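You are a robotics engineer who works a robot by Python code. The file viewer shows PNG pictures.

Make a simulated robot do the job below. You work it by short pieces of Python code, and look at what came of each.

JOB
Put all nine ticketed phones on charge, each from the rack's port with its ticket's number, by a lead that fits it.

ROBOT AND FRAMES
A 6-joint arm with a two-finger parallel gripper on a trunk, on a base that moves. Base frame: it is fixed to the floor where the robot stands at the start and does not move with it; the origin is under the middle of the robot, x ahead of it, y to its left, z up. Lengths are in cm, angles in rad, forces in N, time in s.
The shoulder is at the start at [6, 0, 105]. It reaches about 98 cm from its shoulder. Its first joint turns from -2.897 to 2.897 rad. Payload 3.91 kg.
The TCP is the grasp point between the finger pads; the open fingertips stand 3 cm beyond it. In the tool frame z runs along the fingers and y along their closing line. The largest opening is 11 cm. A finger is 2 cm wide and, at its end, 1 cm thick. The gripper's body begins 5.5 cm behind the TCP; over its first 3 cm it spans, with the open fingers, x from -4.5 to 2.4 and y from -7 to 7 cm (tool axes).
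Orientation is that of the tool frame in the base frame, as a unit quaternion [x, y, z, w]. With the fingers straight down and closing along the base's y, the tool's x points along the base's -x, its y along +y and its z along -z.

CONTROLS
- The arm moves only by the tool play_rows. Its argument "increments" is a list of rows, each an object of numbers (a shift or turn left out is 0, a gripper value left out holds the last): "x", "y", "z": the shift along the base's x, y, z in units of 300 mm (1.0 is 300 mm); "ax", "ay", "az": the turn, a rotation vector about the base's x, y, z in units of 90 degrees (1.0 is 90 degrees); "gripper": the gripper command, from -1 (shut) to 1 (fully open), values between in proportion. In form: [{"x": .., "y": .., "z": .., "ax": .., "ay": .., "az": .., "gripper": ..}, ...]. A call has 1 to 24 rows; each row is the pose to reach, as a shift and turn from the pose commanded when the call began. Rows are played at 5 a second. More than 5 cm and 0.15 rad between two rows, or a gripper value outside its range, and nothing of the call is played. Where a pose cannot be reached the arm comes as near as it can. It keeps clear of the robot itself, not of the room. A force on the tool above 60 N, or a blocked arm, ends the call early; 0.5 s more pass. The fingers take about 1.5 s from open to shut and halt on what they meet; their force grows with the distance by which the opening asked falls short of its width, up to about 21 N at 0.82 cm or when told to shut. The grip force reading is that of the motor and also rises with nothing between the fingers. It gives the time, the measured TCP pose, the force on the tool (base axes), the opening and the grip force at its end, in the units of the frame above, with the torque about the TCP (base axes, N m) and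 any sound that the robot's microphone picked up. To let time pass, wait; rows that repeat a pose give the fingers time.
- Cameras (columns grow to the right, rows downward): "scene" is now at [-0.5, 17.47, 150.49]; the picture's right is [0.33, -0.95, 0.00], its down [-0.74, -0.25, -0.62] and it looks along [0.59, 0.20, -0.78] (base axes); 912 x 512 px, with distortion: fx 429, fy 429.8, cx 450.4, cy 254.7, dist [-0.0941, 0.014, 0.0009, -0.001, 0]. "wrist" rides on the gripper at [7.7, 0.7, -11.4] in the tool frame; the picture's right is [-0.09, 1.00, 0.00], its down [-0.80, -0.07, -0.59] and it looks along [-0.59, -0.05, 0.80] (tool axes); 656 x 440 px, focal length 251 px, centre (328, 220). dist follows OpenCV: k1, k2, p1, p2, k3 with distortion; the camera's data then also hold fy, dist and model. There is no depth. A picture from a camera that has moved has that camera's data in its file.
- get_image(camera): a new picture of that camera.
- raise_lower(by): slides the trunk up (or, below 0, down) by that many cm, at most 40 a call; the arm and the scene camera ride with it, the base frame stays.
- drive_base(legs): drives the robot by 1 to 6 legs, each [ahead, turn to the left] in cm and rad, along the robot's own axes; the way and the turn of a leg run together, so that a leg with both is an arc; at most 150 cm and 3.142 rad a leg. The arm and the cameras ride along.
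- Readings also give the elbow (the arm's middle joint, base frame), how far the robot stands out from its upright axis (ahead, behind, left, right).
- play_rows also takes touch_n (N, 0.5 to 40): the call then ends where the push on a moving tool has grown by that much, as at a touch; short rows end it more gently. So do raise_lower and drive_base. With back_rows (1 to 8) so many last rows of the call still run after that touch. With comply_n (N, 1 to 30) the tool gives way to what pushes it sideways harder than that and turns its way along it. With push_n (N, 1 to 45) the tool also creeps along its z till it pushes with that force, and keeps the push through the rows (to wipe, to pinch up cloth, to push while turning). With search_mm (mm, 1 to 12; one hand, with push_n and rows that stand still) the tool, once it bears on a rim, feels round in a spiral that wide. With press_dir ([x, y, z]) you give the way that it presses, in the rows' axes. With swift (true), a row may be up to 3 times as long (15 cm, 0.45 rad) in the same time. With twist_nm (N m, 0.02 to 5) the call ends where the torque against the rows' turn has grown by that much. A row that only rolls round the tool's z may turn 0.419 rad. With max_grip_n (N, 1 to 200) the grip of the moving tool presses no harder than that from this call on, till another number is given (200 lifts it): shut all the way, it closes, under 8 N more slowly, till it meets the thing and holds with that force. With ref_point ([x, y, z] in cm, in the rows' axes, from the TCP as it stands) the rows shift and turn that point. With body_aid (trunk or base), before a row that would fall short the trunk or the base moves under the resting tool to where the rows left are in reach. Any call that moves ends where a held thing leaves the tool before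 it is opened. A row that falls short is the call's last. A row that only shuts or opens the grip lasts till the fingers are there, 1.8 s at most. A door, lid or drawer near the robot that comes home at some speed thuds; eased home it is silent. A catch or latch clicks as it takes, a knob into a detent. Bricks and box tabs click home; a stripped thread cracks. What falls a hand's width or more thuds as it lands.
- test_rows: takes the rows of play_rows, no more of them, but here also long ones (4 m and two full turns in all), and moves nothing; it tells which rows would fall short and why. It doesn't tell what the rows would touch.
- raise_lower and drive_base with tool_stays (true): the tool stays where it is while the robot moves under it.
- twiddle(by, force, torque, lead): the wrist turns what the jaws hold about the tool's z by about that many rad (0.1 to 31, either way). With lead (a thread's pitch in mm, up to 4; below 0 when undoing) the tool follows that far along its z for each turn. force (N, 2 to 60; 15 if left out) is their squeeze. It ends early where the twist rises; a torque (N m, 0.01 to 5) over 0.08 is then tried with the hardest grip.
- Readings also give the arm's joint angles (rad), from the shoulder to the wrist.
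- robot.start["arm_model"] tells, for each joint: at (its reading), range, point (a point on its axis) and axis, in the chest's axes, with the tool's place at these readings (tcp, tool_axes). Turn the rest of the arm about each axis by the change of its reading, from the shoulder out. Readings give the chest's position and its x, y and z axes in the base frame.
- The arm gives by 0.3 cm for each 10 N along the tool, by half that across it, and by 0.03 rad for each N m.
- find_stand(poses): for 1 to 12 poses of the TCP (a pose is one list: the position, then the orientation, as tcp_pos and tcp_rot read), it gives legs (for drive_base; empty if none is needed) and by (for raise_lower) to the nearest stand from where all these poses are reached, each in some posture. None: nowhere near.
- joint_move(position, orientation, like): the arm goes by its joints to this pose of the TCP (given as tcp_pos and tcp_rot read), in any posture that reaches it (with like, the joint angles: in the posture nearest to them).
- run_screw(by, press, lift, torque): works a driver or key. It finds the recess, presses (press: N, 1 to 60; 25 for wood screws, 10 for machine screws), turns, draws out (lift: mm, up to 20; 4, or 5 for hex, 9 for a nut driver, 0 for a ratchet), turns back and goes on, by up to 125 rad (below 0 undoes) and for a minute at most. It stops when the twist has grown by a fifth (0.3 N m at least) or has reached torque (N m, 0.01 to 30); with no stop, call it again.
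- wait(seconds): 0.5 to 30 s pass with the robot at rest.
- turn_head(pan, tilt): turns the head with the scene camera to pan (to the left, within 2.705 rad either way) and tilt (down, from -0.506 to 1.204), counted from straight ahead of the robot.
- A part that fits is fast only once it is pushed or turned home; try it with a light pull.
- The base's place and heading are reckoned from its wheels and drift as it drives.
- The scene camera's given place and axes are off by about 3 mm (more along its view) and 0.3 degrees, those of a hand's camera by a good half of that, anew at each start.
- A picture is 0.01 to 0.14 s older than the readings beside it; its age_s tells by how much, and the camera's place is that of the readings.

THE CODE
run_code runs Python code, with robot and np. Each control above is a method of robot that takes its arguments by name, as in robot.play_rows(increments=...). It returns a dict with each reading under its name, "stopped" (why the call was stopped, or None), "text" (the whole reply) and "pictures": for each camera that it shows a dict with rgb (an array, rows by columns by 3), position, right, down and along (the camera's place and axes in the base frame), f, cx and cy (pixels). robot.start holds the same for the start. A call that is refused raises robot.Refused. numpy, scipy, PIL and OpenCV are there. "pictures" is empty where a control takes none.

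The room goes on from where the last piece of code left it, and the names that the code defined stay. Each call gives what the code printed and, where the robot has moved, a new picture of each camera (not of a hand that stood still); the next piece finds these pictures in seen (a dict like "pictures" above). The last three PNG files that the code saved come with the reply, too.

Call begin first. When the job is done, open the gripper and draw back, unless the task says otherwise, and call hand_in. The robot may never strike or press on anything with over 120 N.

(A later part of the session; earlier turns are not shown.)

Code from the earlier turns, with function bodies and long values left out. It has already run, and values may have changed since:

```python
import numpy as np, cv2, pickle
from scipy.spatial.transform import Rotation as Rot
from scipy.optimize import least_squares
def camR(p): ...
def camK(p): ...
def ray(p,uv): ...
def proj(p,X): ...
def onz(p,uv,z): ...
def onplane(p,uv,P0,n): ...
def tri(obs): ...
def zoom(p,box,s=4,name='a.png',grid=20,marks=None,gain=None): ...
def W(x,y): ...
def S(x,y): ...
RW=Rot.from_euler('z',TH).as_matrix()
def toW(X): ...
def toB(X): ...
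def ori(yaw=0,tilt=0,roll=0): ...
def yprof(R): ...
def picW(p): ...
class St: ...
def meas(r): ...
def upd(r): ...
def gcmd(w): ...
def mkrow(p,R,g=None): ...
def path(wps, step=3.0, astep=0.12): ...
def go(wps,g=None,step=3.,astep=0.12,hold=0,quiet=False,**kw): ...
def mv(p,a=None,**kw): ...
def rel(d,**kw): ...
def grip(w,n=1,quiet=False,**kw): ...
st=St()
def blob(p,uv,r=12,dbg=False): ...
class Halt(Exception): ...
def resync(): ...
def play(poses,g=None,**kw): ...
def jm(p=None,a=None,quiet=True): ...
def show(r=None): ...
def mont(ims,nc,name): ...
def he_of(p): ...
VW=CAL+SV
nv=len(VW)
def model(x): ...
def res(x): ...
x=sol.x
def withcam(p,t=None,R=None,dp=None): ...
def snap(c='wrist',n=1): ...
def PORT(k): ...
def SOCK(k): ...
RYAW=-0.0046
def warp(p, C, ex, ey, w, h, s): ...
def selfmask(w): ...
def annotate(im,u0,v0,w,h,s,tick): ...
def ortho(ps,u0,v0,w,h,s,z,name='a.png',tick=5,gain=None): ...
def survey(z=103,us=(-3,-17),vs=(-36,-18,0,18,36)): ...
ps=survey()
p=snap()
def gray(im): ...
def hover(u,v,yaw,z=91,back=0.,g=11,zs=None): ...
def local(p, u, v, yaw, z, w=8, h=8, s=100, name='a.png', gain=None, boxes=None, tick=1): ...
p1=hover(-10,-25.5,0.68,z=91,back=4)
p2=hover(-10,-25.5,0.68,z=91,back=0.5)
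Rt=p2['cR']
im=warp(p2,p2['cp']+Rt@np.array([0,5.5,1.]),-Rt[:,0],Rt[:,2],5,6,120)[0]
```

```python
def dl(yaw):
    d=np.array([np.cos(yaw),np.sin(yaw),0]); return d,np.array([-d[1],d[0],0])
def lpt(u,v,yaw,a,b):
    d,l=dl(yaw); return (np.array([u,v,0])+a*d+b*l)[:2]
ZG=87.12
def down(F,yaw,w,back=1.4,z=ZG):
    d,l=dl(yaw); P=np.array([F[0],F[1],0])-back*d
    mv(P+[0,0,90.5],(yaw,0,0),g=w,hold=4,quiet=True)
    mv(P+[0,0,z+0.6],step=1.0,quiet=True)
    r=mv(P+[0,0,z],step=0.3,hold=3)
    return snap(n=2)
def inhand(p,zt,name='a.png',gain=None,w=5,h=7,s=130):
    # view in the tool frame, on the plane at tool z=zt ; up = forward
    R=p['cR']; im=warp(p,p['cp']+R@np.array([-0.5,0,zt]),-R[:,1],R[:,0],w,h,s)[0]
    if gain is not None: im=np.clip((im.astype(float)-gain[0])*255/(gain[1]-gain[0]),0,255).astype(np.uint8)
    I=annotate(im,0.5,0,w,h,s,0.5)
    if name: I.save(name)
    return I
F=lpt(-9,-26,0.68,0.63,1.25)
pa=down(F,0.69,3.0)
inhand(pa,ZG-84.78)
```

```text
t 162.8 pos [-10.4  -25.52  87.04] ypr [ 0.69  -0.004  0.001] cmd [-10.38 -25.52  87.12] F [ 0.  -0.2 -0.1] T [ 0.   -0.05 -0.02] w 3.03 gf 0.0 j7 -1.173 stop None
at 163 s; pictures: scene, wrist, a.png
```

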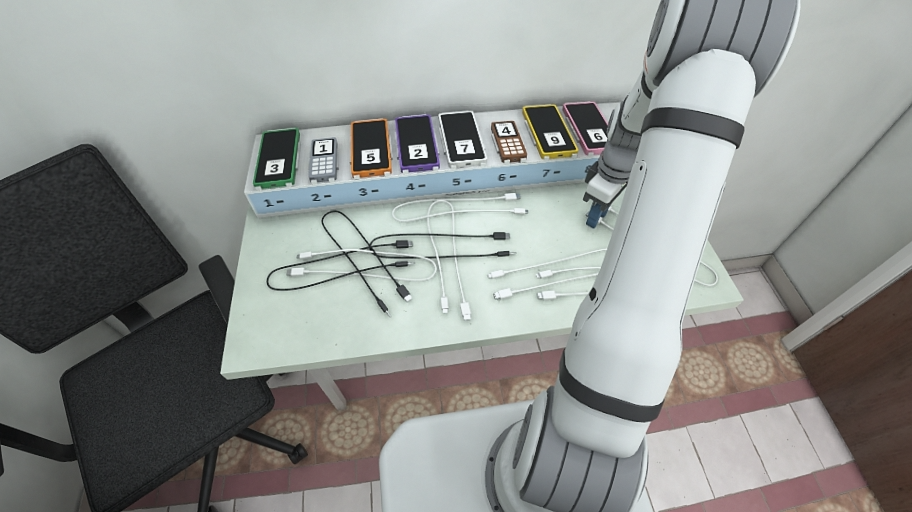

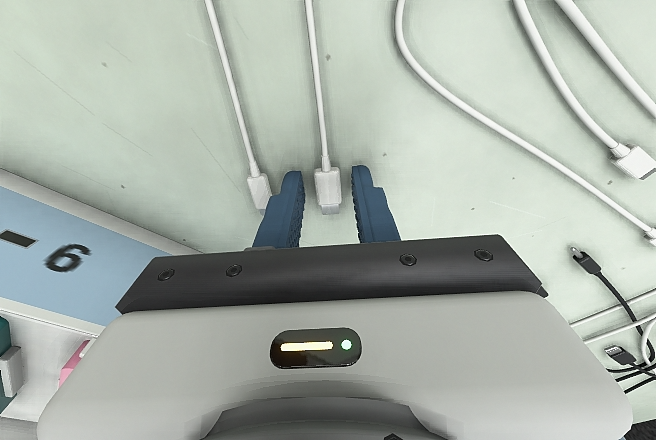

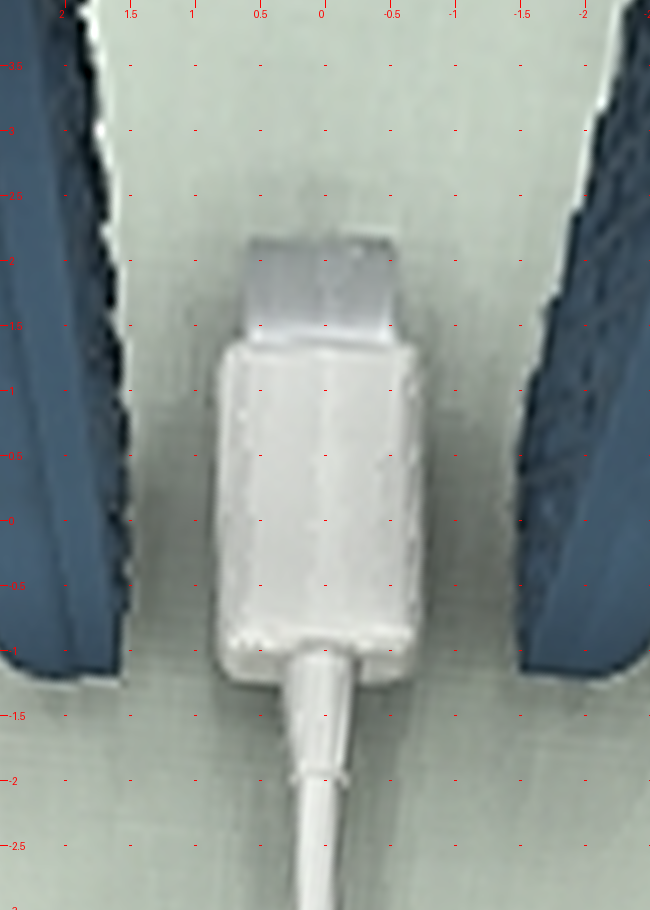

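```python
grip(0); grip(0,n=3)
pb=snap(n=2)
rel((0,0,6),step=1,hold=2)
pc=snap(n=2)
mont([inhand(p,ZG-84.78,None) for p in (pa,pb,pc)],3,'a.png')
```

```text
t 163.6 pos [-10.38 -25.52  87.02] ypr [ 0.69  -0.004  0.001] cmd [-10.38 -25.52  87.12] F [-0.1 -0.2  0.2] T [-0.01 -0.01  0.  ] w 1.51 gf 21.1 j7 -1.173 stop None
t 164.3 pos [-10.38 -25.52  87.02] ypr [ 0.69  -0.004  0.001] cmd [-10.38 -25.52  87.12] F [ 0.3 -0.2  0.3] T [0.01 0.01 0.01] w 1.5 gf 20.9 j7 -1.173 stop None
t 166.0 pos [-10.5  -25.5   93.15] ypr [ 0.69  -0.004  0.001] cmd [-10.38 -25.52  93.12] F [0.1 0.  0. ] T [0.03 0.01 0.  ] w 1.5 gf 21.2 j7 -1.175 stop None
at 166 s; pictures: scene, wrist, a.png
```

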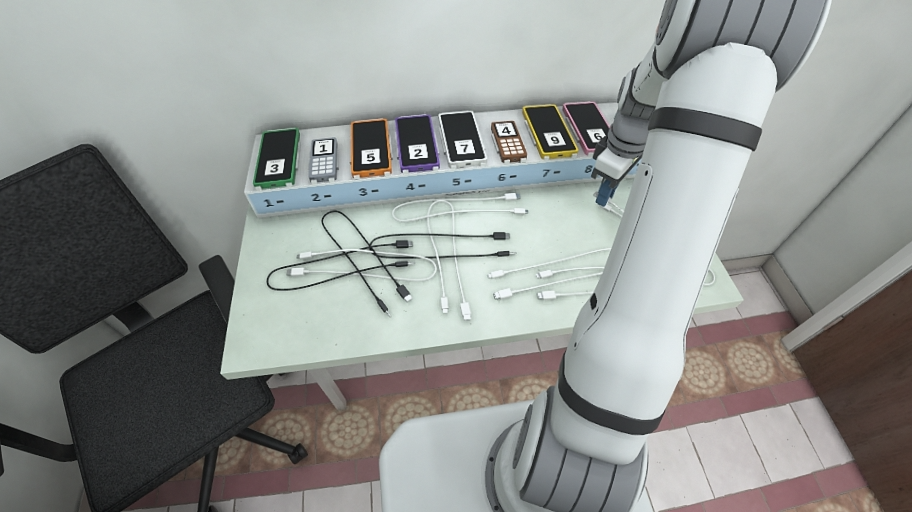

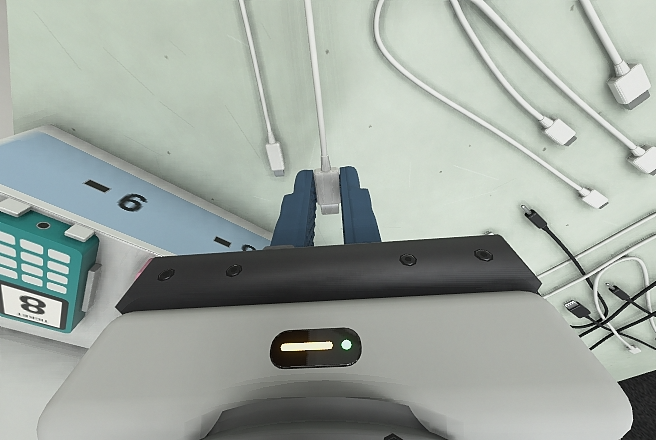

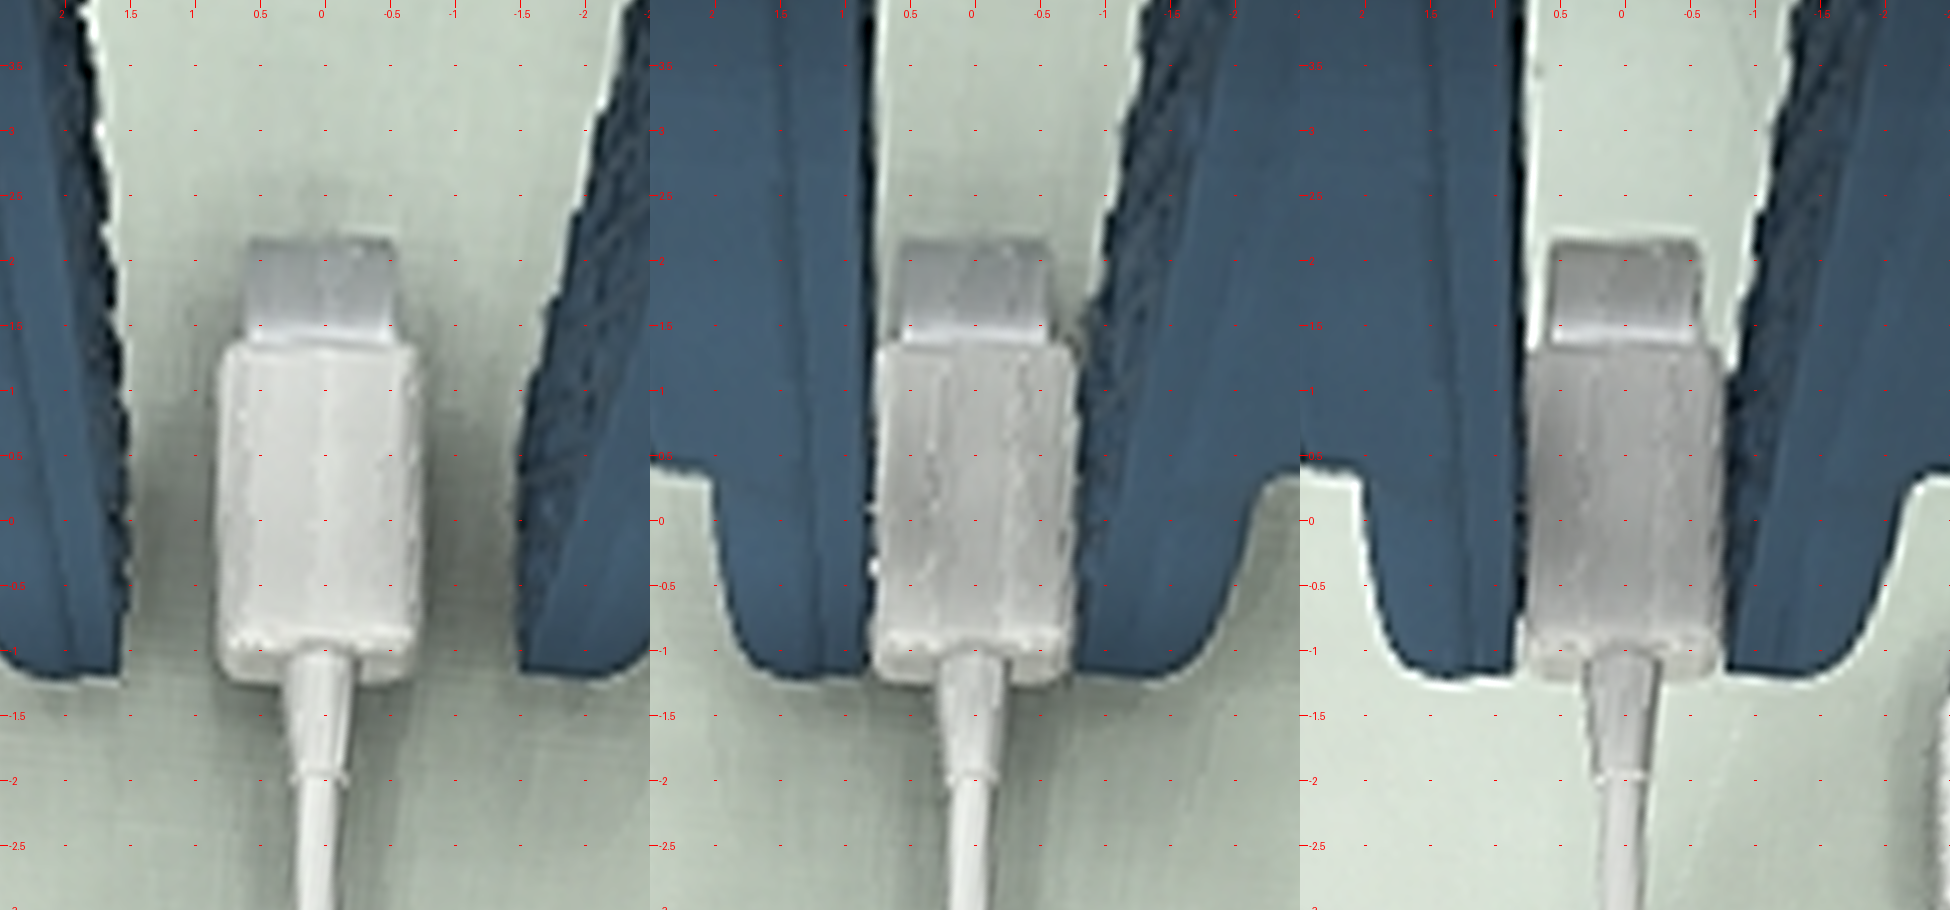

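```python
def front(p,C,name='b.png',w=5,h=4,s=130,gain=None):
    im=warp(p,C,np.array([0,-1.,0]),np.array([0,0,-1.]),w,h,s)[0]
    if gain is not None: im=np.clip((im.astype(float)-gain[0])*255/(gain[1]-gain[0]),0,255).astype(np.uint8)
    I=annotate(im,0,0,w,h,s,0.5)
    if name: I.save(name)
    return I
P=PORT(9); dz=ZG-84.38
mv((-7,P[1],93),(RYAW,0,0),step=1.5,astep=0.08,hold=1)
mv((P[0]-4.2,P[1],P[2]+dz),step=1,hold=3)
p=snap(n=2)
b=blob(p,proj(p,P),14); print(b,proj(p,P)); 
if b: print(onplane(p,b[0],P,np.array([1.,0,0]))-P)
mont([inhand(p,ZG-84.78,None),front(p,P,None)],2,'a.png')
```

```text
t 168.5 pos [ -6.92 -38.89  92.95] ypr [-0.004  0.001  0.002] cmd [ -7.   -38.81  93.  ] F [ 0.6 -0.8  0.2] T [ 0.01 -0.02  0.01] w 1.5 gf 20.8 j7 -0.649 stop None
t 170.0 pos [ -4.07 -38.77  90.91] ypr [-0.002  0.003  0.001] cmd [ -3.95 -38.81  90.96] F [ 0.  -0.1 -0.2] T [-0.03  0.04 -0.02] w 1.5 gf 21.0 j7 -0.623 stop None
(array([332.939, 235.016]), np.float64(86.87892376681614)) [332.554 233.308]
[0.    0.026 0.199]
at 170 s; pictures: scene, wrist, a.png
```

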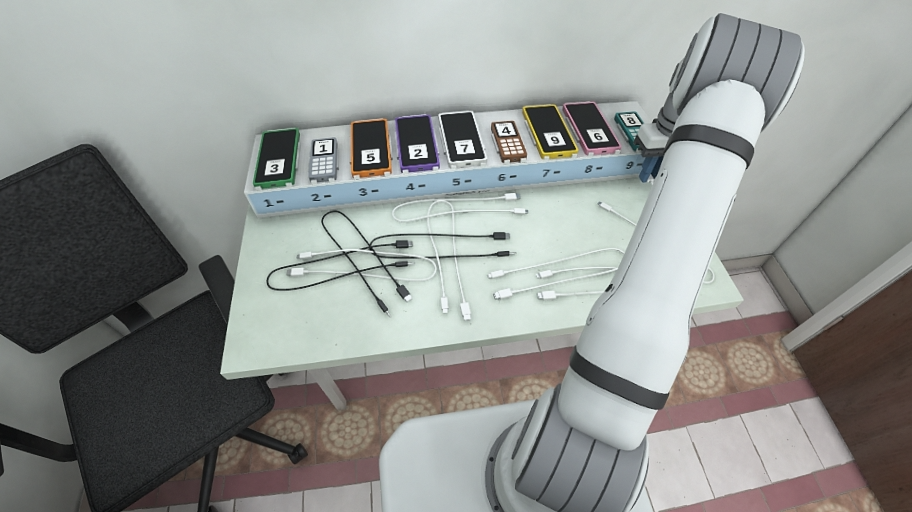

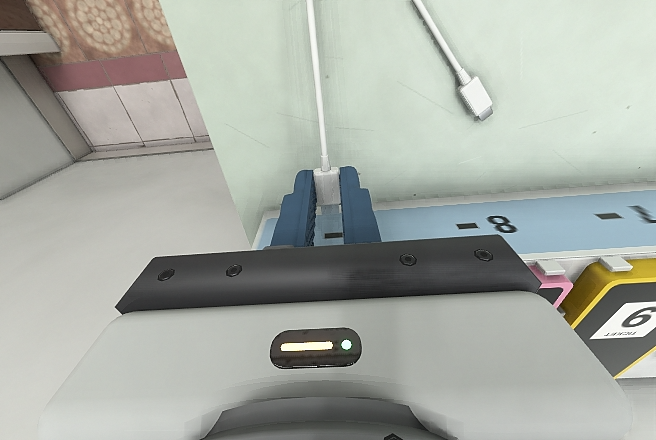

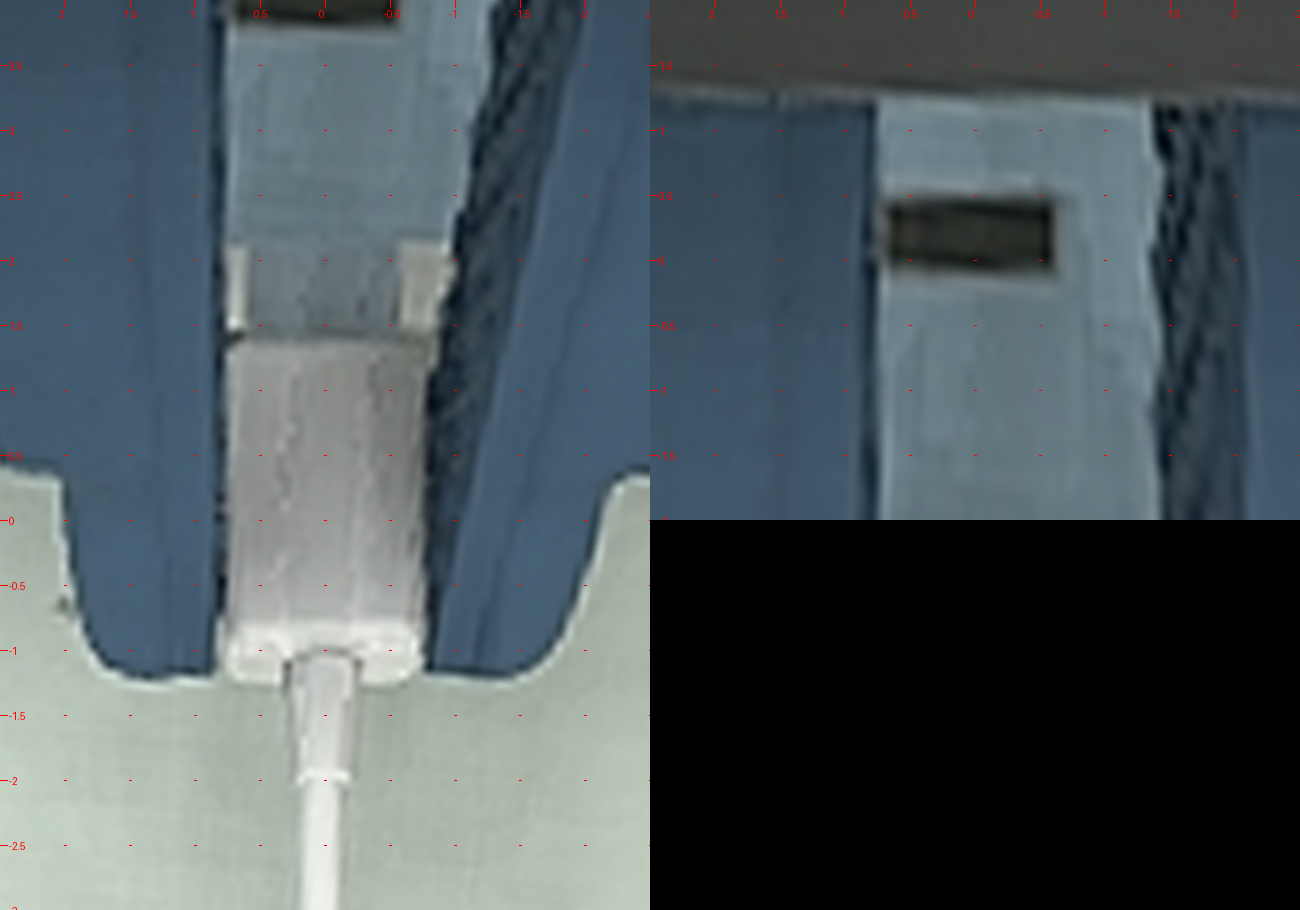

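```python
lib5=r'''
from scipy import ndimage as ndi
EX=np.array([0.0046,1,0])*-1; EY=np.array([0,0,-1.])
def feat(p,C,w,h,s=30,dbg=None):
    im,mx,my,zz=warp(p,C,EX,EY,w,h,s)
    if zz.min()<2: return None
    g=im.astype(float).mean(2)
    ins=(mx>1)&(mx<654)&(my>1)&(my<250)
    if ins.mean()<0.7: return None
    bg=np.percentile(g[ins],65); c=g[g.shape[0]//2-s//2:g.shape[0]//2+s//2,g.shape[1]//2-s//2:g.shape[1]//2+s//2]; lo=np.percentile(c,4)
    if bg-lo<25: return None
    m=g<(bg+lo)/2
    L,n=ndi.label(m)
    if n==0: return None
    best=None
    for k in range(1,n+1):
        mm=L==k
        if mm.sum()<0.07*s*s: continue
        if mm[0].any() or mm[-1].any() or mm[:,0].any() or mm[:,-1].any() or (~ins&mm).any(): continue
        cy,cx=ndi.center_of_mass(mm); d=np.hypot(cx+.5-w*s/2,cy+.5-h*s/2)/s
        if d<0.6 and (best is None or d<best[0]): best=(d,mm)
    if best is None: return None
    mm=best[1]; md=ndi.binary_dilation(mm,iterations=3)
    wt=np.clip(((bg+lo)/2-g)/(bg-lo)*2.5+.5,0,1)*md
    cy,cx=ndi.center_of_mass(wt)
    X=np.array(C)+((cx+.5)/s-w/2)*EX+((cy+.5)/s-h/2)*EY
    return X,wt.sum()/s/s
def FSZ(kind,k): return {'P':(2.2,1.7),'D':(2.8,3.2),'S':(1.7,1.1)}[kind]
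def fix(p,skip=(),sp=0.12,sr=0.003,verbose=True,use='PDS'):
    q=p
    for it in range(2):
        M=[]
        for (kind,k),(X,A) in REF.items():
            if (kind,k) in skip or kind not in use or abs(X[1]-p['cp'][1])>25: continue
            f=feat(q,X,*FSZ(kind,k))
            if f and abs(f[1]/A-1)<(0.25 if kind!='S' else 0.4): M.append((kind,k,X,proj(q,f[0])))
        if not M:
            print('no features'); return np.zeros(6),p
        Xs=np.array([m[2] for m in M]); uv=np.array([m[3] for m in M])
        def res(dp):
            c=withcam(p,dp=dp); Y=(Xs-c['position'])@np.stack([c['right'],c['down'],c['along']],1)
            e=(Y[:,:2]/Y[:,2:]*c['f']+[328,220]-uv)/0.25
            e=np.sign(e)*np.sqrt(2*(np.sqrt(1+e*e)-1))
            return np.r_[e.ravel(),dp[:3]/sp,dp[3:]/sr]
        s_=least_squares(res,np.zeros(6),x_scale=[.1]*3+[.003]*3); dp=s_.x; q=withcam(p,dp=dp)
    if verbose:
        e=proj(q,Xs)-uv
        print('fix',dp[:3].round(3),dp[3:].round(4),' '.join('%s%d(%.1f,%.1f)'%(m[0],m[1],a,b) for m,(a,b) in zip(M,e)))
    q['cp']=p['cp']+dp[:3]; q['cR']=Rot.from_rotvec(dp[3:]).as_matrix()@p['cR']
    return dp,q
def vsync(skip=(),n=2,**kw):
    p=snap(n=n); dp,q=fix(p,skip,**kw)
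    st.p=q['cp'].copy(); st.R=q['cR'].copy(); st.pic['wrist']=q
    return q
'''
open('lib5.py','w').write(lib5); exec(lib5)
DP=x[19:].reshape(nv,6); REF={}
for k in range(1,10):
    for kind,C in (('P',PORT(k)),('D',PORT(k)+[0,2.15,0]),('S',SOCK(k))):
        L=[]
        for i,p_ in enumerate(VW):
            q=withcam(p_,dp=DP[i])
            if abs(q['position'][1]-C[1])>21 or np.linalg.norm(q['position']-C)>30: continue
            f=feat(q,C,*FSZ(kind,k))
            if f: L.append(np.r_[f[0]-C,f[1]])
        L=np.array(L)
        if len(L):
            m=np.median(L,0); print(kind,k,len(L),m,L.std(0))
            REF[(kind,k)]=((C+m[:3]) if kind=='D' else C,m[3])
        else: print(kind,k,'none')
dp,q=fix(p)
```

```text
P 1 2 [-0.    -0.007 -0.005  0.779] [0.    0.001 0.002 0.026]
D 1 2 [ 0.001  0.268 -0.075  1.345] [0.    0.038 0.007 0.001]
S 1 2 [ 0.     0.025 -0.003  0.227] [0.    0.001 0.009 0.009]
P 2 2 [ 0.     0.003 -0.006  0.781] [0.    0.015 0.004 0.036]
D 2 3 [ 0.001  0.243 -0.01   1.446] [0.    0.032 0.01  0.038]
S 2 2 [0.    0.013 0.003 0.129] [0.    0.006 0.002 0.   ]
P 3 5 [ 0.     0.035 -0.013  0.811] [0.    0.061 0.061 0.034]
D 3 4 [0.001 0.178 0.027 1.343] [0.    0.022 0.005 0.041]
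S 3 4 [-0.    -0.004  0.     0.257] [0.    0.021 0.013 0.013]
P 4 9 [-0.    -0.006 -0.007  0.778] [0.    0.033 0.023 0.026]
D 4 7 [0.001 0.158 0.009 1.437] [0.    0.024 0.011 0.034]
S 4 8 [0.    0.005 0.006 0.228] [0.    0.023 0.006 0.025]
P 5 14 [-0.    -0.002 -0.008  0.759] [0.    0.016 0.012 0.024]
D 5 16 [0.001 0.258 0.078 1.475] [0.    0.024 0.022 0.051]
S 5 13 [ 0.     0.006 -0.008  0.383] [0.    0.016 0.012 0.007]
P 6 9 [-0.    -0.002 -0.008  0.74 ] [0.    0.085 0.013 0.104]
D 6 15 [0.001 0.32  0.027 1.508] [0.    0.078 0.081 0.356]
S 6 7 [ 0.     0.035 -0.002  0.09 ] [0.    0.02  0.01  0.013]
P 7 3 [-0.    -0.004 -0.005  0.744] [0.    0.004 0.005 0.028]
D 7 6 [0.001 0.229 0.257 1.109] [0.    0.052 0.016 0.06 ]
S 7 5 [-0.    -0.002 -0.006  0.31 ] [0.    0.02  0.007 0.005]
P 8 3 [0.    0.004 0.021 0.74 ] [0.    0.025 0.012 0.029]
D 8 5 [0.001 0.28  0.038 1.642] [0.    0.026 0.011 0.028]
S 8 2 [-0.    -0.009  0.004  0.315] [0.    0.006 0.01  0.005]
P 9 1 [0.    0.011 0.014 0.741] [0. 0. 0. 0.]
D 9 3 [0.001 0.255 0.089 1.546] [0.    0.017 0.019 0.011]
S 9 2 [-0.    -0.01  -0.014  0.111] [0.    0.036 0.012 0.005]
fix [-0.118 -0.018 -0.044] [ 0.     0.    -0.001] P7(-0.1,0.1) P8(-0.2,0.0) D8(0.5,-0.1) P9(-0.0,-0.0)
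at 170 s; pictures: none, as the robot has not moved
```

```python
def Fm(): return np.array(st.r.get('mean force',st.r['force']))@RW
def feed(P,dz,u0,u1,du=0.12,fmax=10,dv=0.):
    for u in np.arange(u0,u1+1e-6,du):
        r=mv((P[0]+u,P[1]+dv,P[2]+dz),(RYAW,0,0),hold=3,quiet=True)
        F=Fm(); ex=[l for l in r['text'].split('\n') if 'sound' in l or 'click' in l or 'heard' in l]
        print('u %.2f'%u,'F',F.round(1),'m',(st.mp-P-[0,0,dz]).round(2),'w',r['grip_width'],*ex)
        if np.linalg.norm(F)>fmax: return False
    return True
q=vsync()
mv((P[0]-3.0,P[1],P[2]+dz),(RYAW,0,0),step=0.5,hold=3)
q=vsync(sp=0.05)
feed(P,dz,-2.7,-1.4,fmax=8)
p=snap(n=2); inhand(p,ZG-84.78)
```

```text
fix [-0.119 -0.019 -0.043] [ 0.     0.    -0.001] P7(-0.1,0.1) P8(-0.2,0.0) D8(0.5,-0.1) P9(-0.0,-0.0)
t 171.3 pos [ -2.83 -38.9   90.99] ypr [-0.002  0.001  0.002] cmd [ -2.75 -38.81  90.96] F [ 0.2 -0.   0.1] T [ 0.02 -0.01  0.  ] w 1.5 gf 20.5 j7 -0.611 stop None
fix [ 0.014 -0.021  0.021] [ 0.    -0.    -0.001] P7(-0.0,0.1) P8(-0.3,0.0) D8(0.5,-0.2) P9(-0.0,0.1)
u -2.70 F [ 0.2  0.3 -0.1] m [-2.54  0.01  0.01] w 1.5
u -2.58 F [-0.3 -0.  -0.1] m [-2.56 -0.01 -0.08] w 1.5
u -2.46 F [ 0.1 -0.4 -0.2] m [-2.37 -0.12 -0.1 ] w 1.5
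u -2.34 F [ 0.   0.3 -0.1] m [-2.12 -0.01  0.01] w 1.5
u -2.22 F [-0.9 -0.1 -1.5] m [-2.09 -0.02 -0.02] w 1.5
u -2.10 F [-2.   0.3 -2.3] m [-1.91 -0.06 -0.07] w 1.5
u -1.98 F [-3.4  0.4 -1.8] m [-1.89 -0.09 -0.07] w 1.5
u -1.86 F [-5.   0.8 -1.1] m [-1.86 -0.1  -0.07] w 1.5
u -1.74 F [-6.1 -0.5 -1.3] m [-1.94  0.01 -0.07] w 1.5
u -1.62 F [-7.9 -0.4 -1.3] m [-1.89  0.01 -0.07] w 1.5
at 180 s; pictures: scene, wrist, a.png
```

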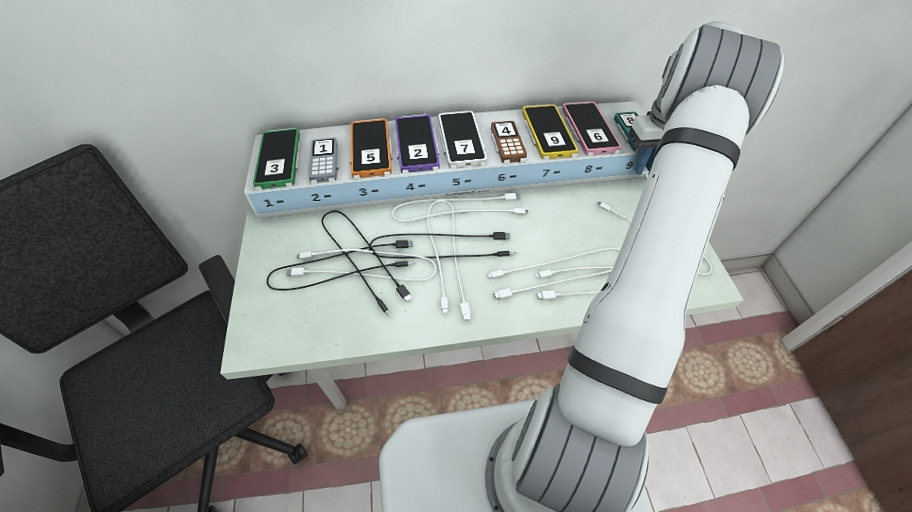

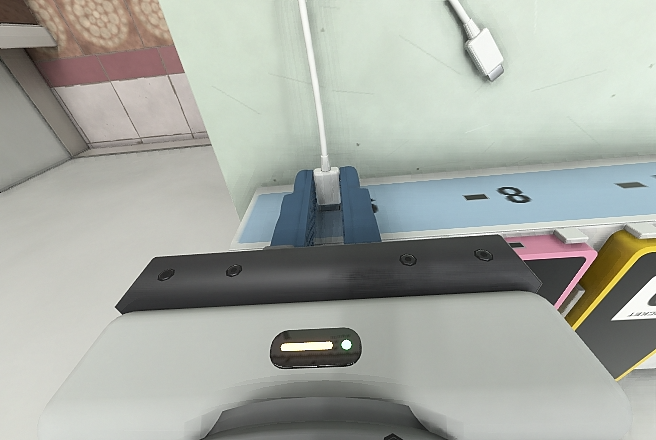

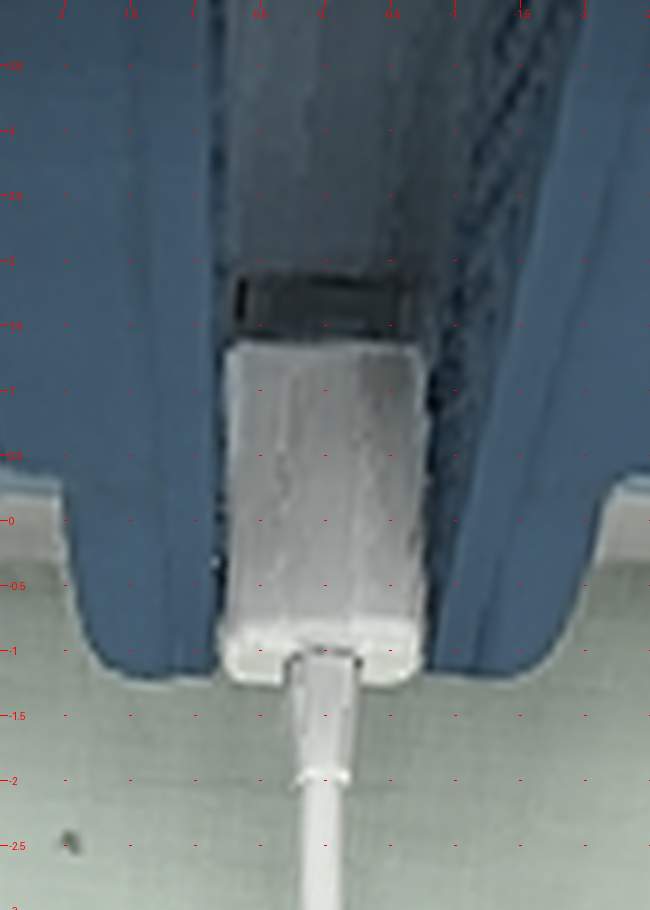

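```python
feed(P,dz-0.04,-1.5,-0.7,fmax=17)
p=snap(n=2); fix(p); inhand(p,ZG-84.78); print(st.r['text'])
```

```text
u -1.50 F [-10.2   0.    0.4] m [-1.75 -0.09  0.01] w 1.5
u -1.38 F [-10.    0.7  -0. ] m [-1.47 -0.07  0.08] w 1.5
u -1.26 F [-9.6  2.4  0. ] m [-1.39 -0.01 -0.04] w 1.5
u -1.14 F [-9.1  0.  -0.2] m [-1.14 -0.01 -0.  ] w 1.5 heard: snap
u -1.02 F [-9.4 -0.5 -0.1] m [-1.22  0.12 -0.03] w 1.5
u -0.90 F [-13.5  -0.    0.2] m [-1.21  0.11 -0.02] w 1.5
u -0.78 F [-15.5   0.1  -1.4] m [-1.19  0.12 -0.02] w 1.5
no features
time: 186.6
tcp_pos: [97.51, 4.36, 90.9]
tcp_rot: [-0.302, 0.953, -0.001, -0.009]
force: [-12.7, -8.9, -1.3]
mean force: [-12.69, -8.92, -1.43]
torque: [-0.25, 0.28, 0.02]
grip_width: 1.5
gripper_force: 21.0
joint angles: [0.595, 0.899, 0.0, 1.208, -0.007, 1.052, -0.586]
elbow: [64.2, 3.67, 126.87]
joints allow a turn about the tool's z of: [3.491, -2.269]
trunk travel left (down, up): [-47.5, 13.5]
robot x, y, heading: [25.82, -0.75, 0.618]
stands out: [67.4, 26.0, 26.3, 43.4]
chest position: [25.52, -0.74, 104.98]
chest axes: [[0.814, 0.5808, 0.0012], [-0.5808, 0.814, 0.0], [-0.001, -0.0007, 1.0]]
head pan, tilt: [-0.148, 0.949]
at 187 s; pictures: scene, wrist, a.png
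```

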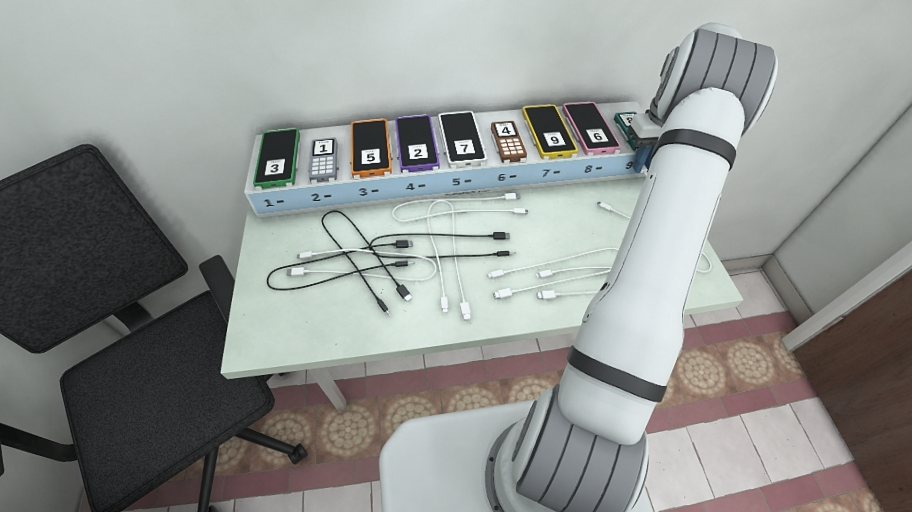

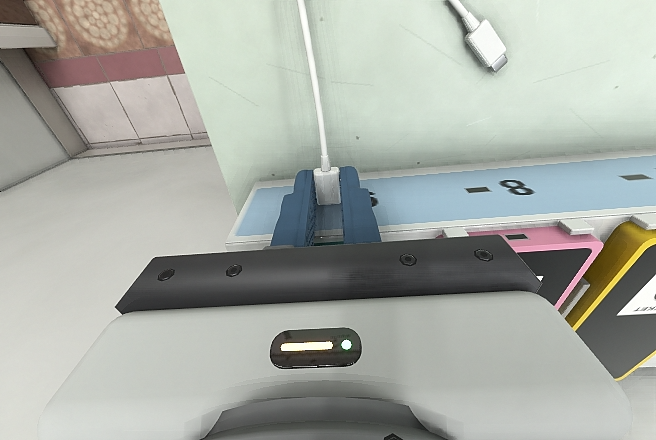

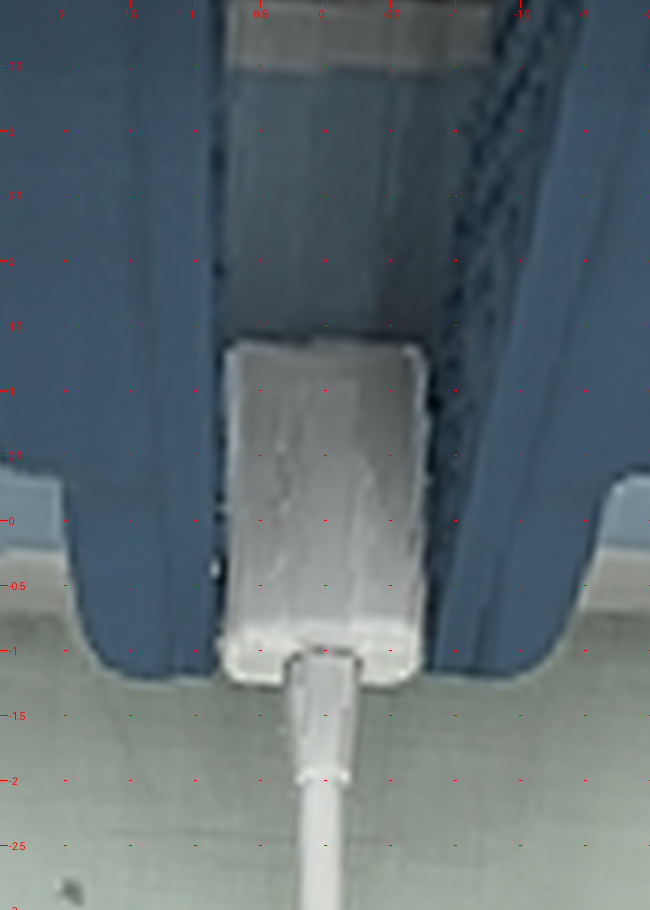

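```python
for u in (-1.2,-1.35,-1.5,-1.58,-1.35):
    r=mv((P[0]+u,P[1],P[2]+dz-0.04),(RYAW,0,0),hold=3,quiet=True); print(u,Fm().round(1),(st.mp-P).round(2))
grip(2.8,n=3)
p=snap(n=2); inhand(p,ZG-84.78,'b.png')
rel((-1.0,0,0),step=0.5,quiet=True)
rel((-2,0,10),step=2)
ps=survey(us=(-5,-20),vs=(-36,-18))
ortho(ps,-15,-25,50,40,30,84.4)
```

```text
-1.2 [-6.8  1.2 -0.5] [-1.22  0.11  2.66]
-1.35 [-4.4  1.1  0.1] [-1.23  0.12  2.66]
-1.5 [ 1.7 -0.6  0.1] [-1.24  0.12  2.65]
-1.58 [ 5.3 -1.1 -1.1] [-1.25  0.12  2.65]
-1.35 [-0.3  0.5 -1.5] [-1.24  0.12  2.66]
t 192.3 pos [ -0.93 -38.7   90.94] ypr [-0.004  0.001  0.004] cmd [ -1.1  -38.81  90.92] F [-0.5  0.  -0.4] T [0.01 0.01 0.01] w 2.79 gf 0.0 j7 -0.595 stop None
t 194.8 pos [ -3.88 -38.89 100.89] ypr [-0.004  0.001  0.004] cmd [ -4.1  -38.81 100.92] F [-0.2 -0.4 -0.6] T [ 0.01  0.03 -0.01] w 2.79 gf 0.0 j7 -0.621 stop None
at 200 s; pictures: scene, wrist, b.png, a.png
```

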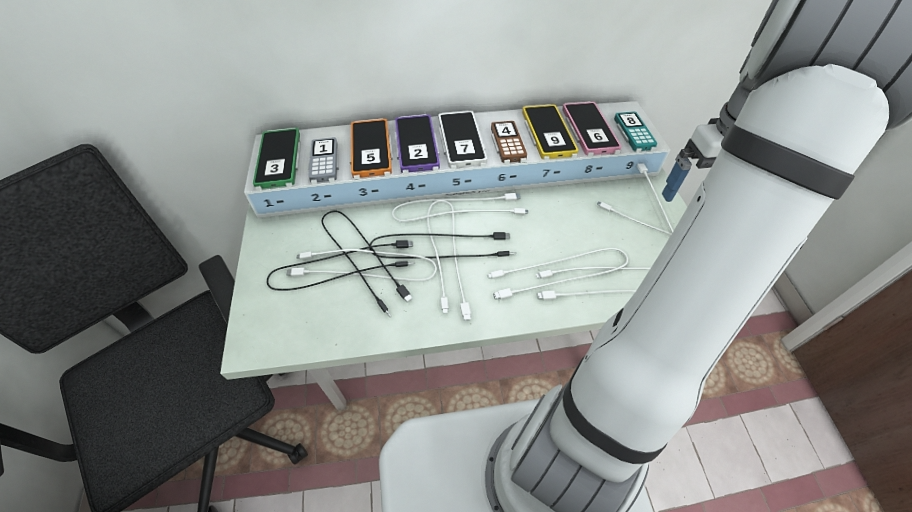

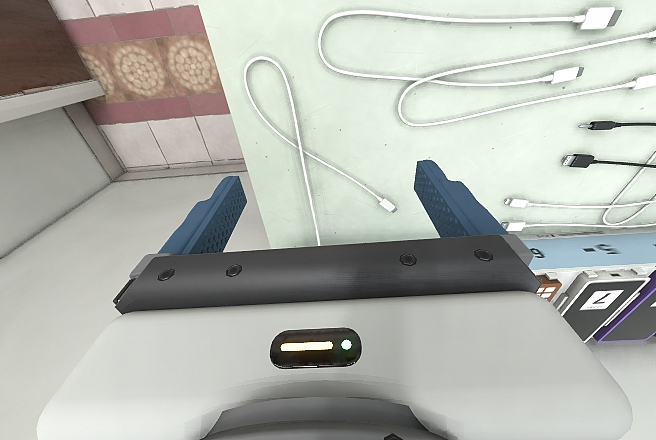

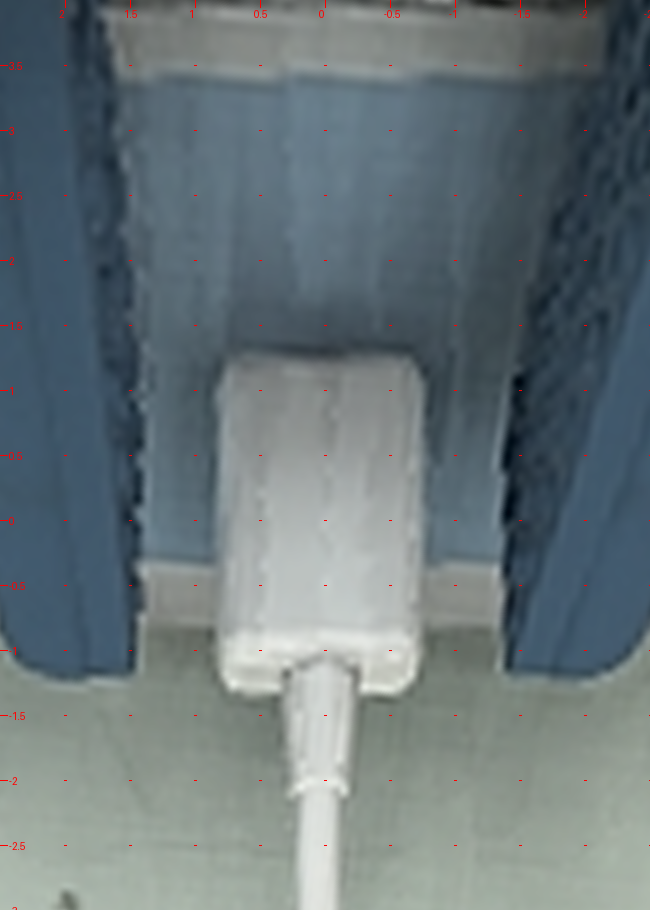

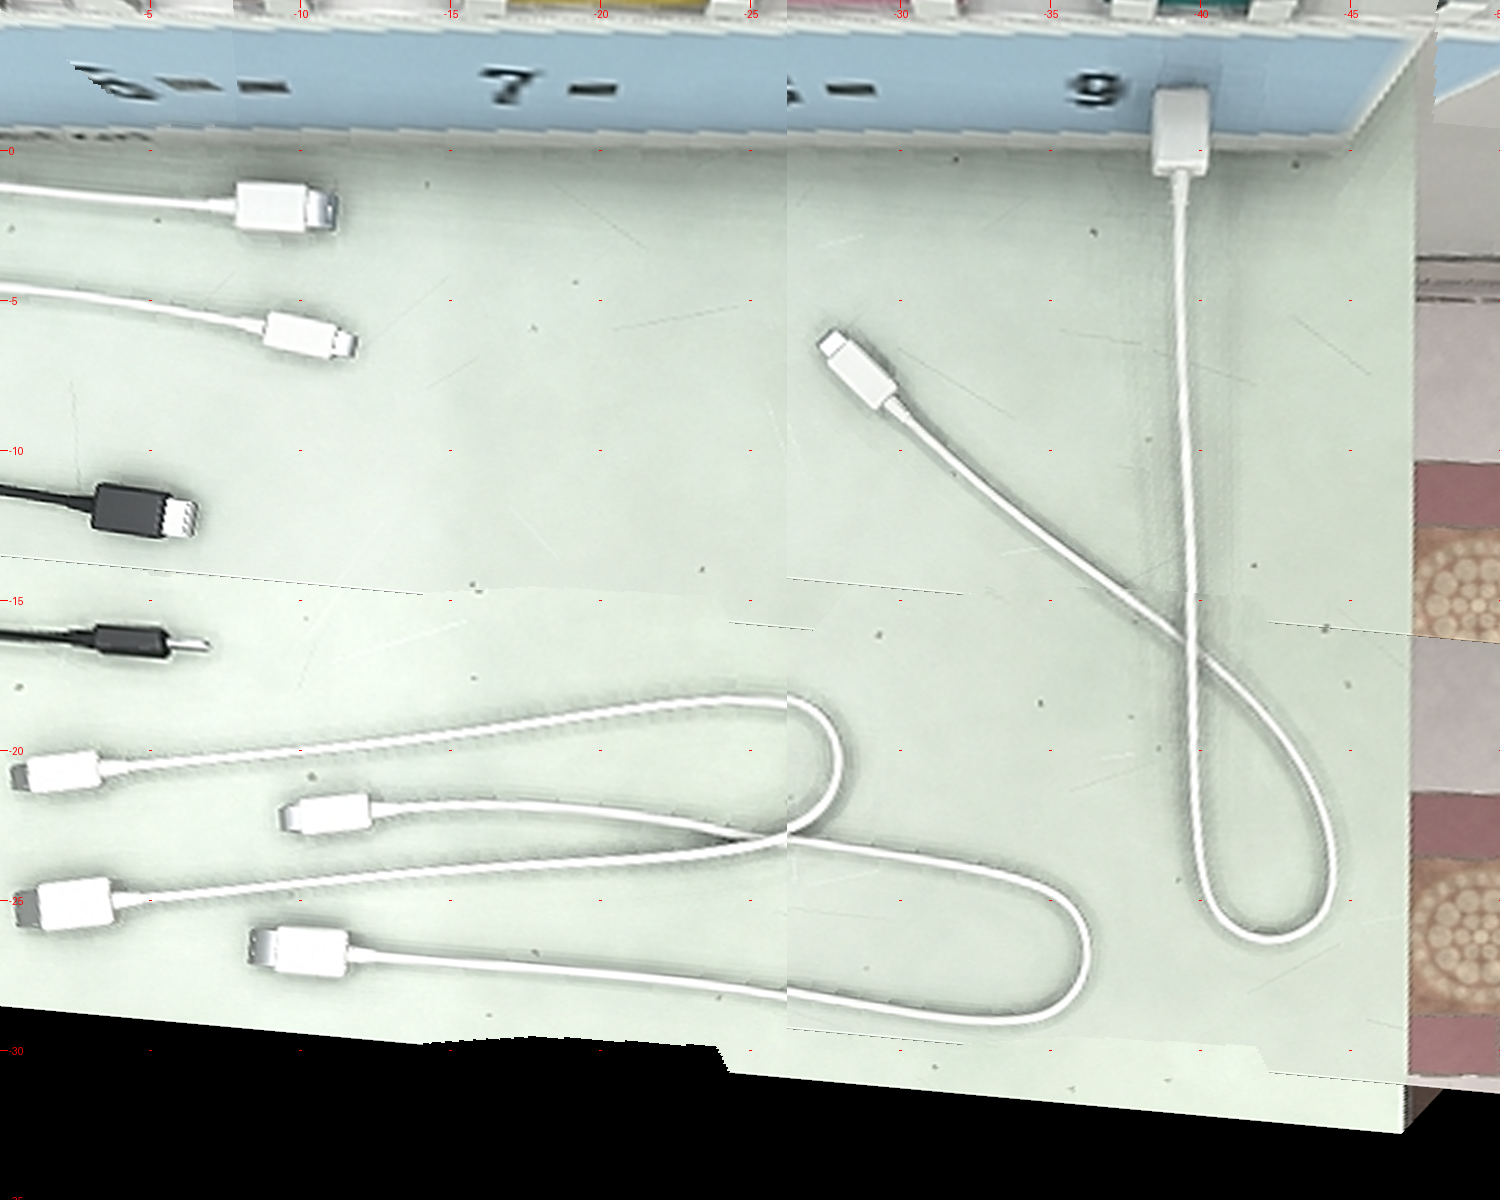

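```python
lib6=r'''
def sounds(r): return [l for l in r['text'].split('\n') if l.startswith('heard')]
def look(u,v,yaw,zt=84.72,z=91.5,back=2.5,g=6,via=None,w=9,h=9):
    if via is not None: go(via,quiet=True,step=4)
    d,l=dl(yaw); P=np.array([u,v,z])+d*back
    mv(P+[0,0,max(0,min(st.p[2]-z,6))],(yaw,0,0),g=g,quiet=True,step=4)
    mv(P,hold=3,quiet=True)
    p=snap(n=2); local(p,u,v,yaw,zt,w,h,100); st.look=(u,v,yaw); return p
def take(a,b,dyaw,w,back=1.4,z=87.12,zt=84.75,lift=6,close=True):
    u,v,yaw=st.look; F=lpt(u,v,yaw,a,b)
    pa=down(F,yaw+dyaw,w,back,z)
    if not close: inhand(pa,z-zt); return
    grip(0,quiet=True); grip(0,n=2)
    rel((0,0,lift),step=1,hold=2)
    pc=snap(n=2); st.pc=pc
    mont([inhand(p,z-zt,None) for p in (pa,pc)],2,'a.png')
def insert(P,dz,front,tip,dv=0.,fmax=14,fseat=14,du=0.12,skip=(),yaw=None,tilt=0.):
    A=(RYAW if yaw is None else yaw,tilt,0)
    mv((P[0]-front-tip-1.6,P[1]+dv,P[2]+dz),A,step=1,hold=3,quiet=True); vsync(skip)
    mv((P[0]-front-tip-0.5,P[1]+dv,P[2]+dz),A,step=0.5,hold=3,quiet=True); q=vsync(skip,sp=0.05); st.q0=q
    st.ins=dict(P=P,dz=dz,dv=dv,u=-front-tip-0.25,front=front,tip=tip,A=A,snap=False)
    return push(fmax,fseat,du)
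def push(fmax=14,fseat=14,du=0.12):
    I=st.ins; P=I['P']
    while I['u']<-I['front']+0.9:
        I['u']+=du
        r=mv((P[0]+I['u'],P[1]+I['dv'],P[2]+I['dz']),I['A'],hold=3,quiet=True)
        F=Fm(); s=sounds(r)
        if any('snap' in x or 'click' in x for x in s): I['snap']=True
        print('gap %.2f'%(-I['u']-I['front']),'meas %.2f'%(P[0]-st.mp[0]-I['front']),'F',F.round(1),'dv %.2f dz %.2f'%(I['dv'],I['dz']),'w',r['grip_width'],*s)
        if abs(F[1])>0.7: I['dv']+=np.clip(F[1]*0.012,-.04,.04)
        if abs(F[2])>0.7: I['dz']+=np.clip(F[2]*0.018,-.05,.05)
        if np.linalg.norm(F)>(fseat if I['snap'] else fmax): break
    return I['snap']
def release(w,pull=2.0,fseat=12,zt=2.37):
    I=st.ins; P=I['P']; log=[]
    def step(du):
        I['u']+=du
        r=mv((P[0]+I['u'],P[1]+I['dv'],P[2]+I['dz']),I['A'],hold=3,quiet=True); F=Fm()
        log.append('%.2f/%.2f/%.1f%s'%(-I['u']-I['front'],P[0]-st.mp[0]-I['front'],F[0],''.join(sounds(r)))); return F[0]
    f=Fm()[0]
    for i in range(12):
        f=step(-0.15 if f<-5 else -0.05)
        if f>pull: break
    held=f>pull
    for i in range(10):
        f=step(0.1)
        if f<-fseat: break
    for i in range(10):
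        f=step(-0.12 if f<-6 else -0.06)
        if f>-2.0: break
    print('pull test held:',held,' '.join(log))
    if not held: return False
    grip(w,n=3,quiet=True)
    p=snap(n=2); st.prel=p; inhand(p,zt,'b.png')
    rel((-0.8,0,0),step=0.4,quiet=True)
    rel((-0.5,0,103-st.p[2]),step=2)
    return True
'''
open('lib6.py','w').write(lib6); exec(lib6)
p=look(-25.1,-2.5,1.66)
```

```text
at 205 s; pictures: scene, wrist, a.png
```

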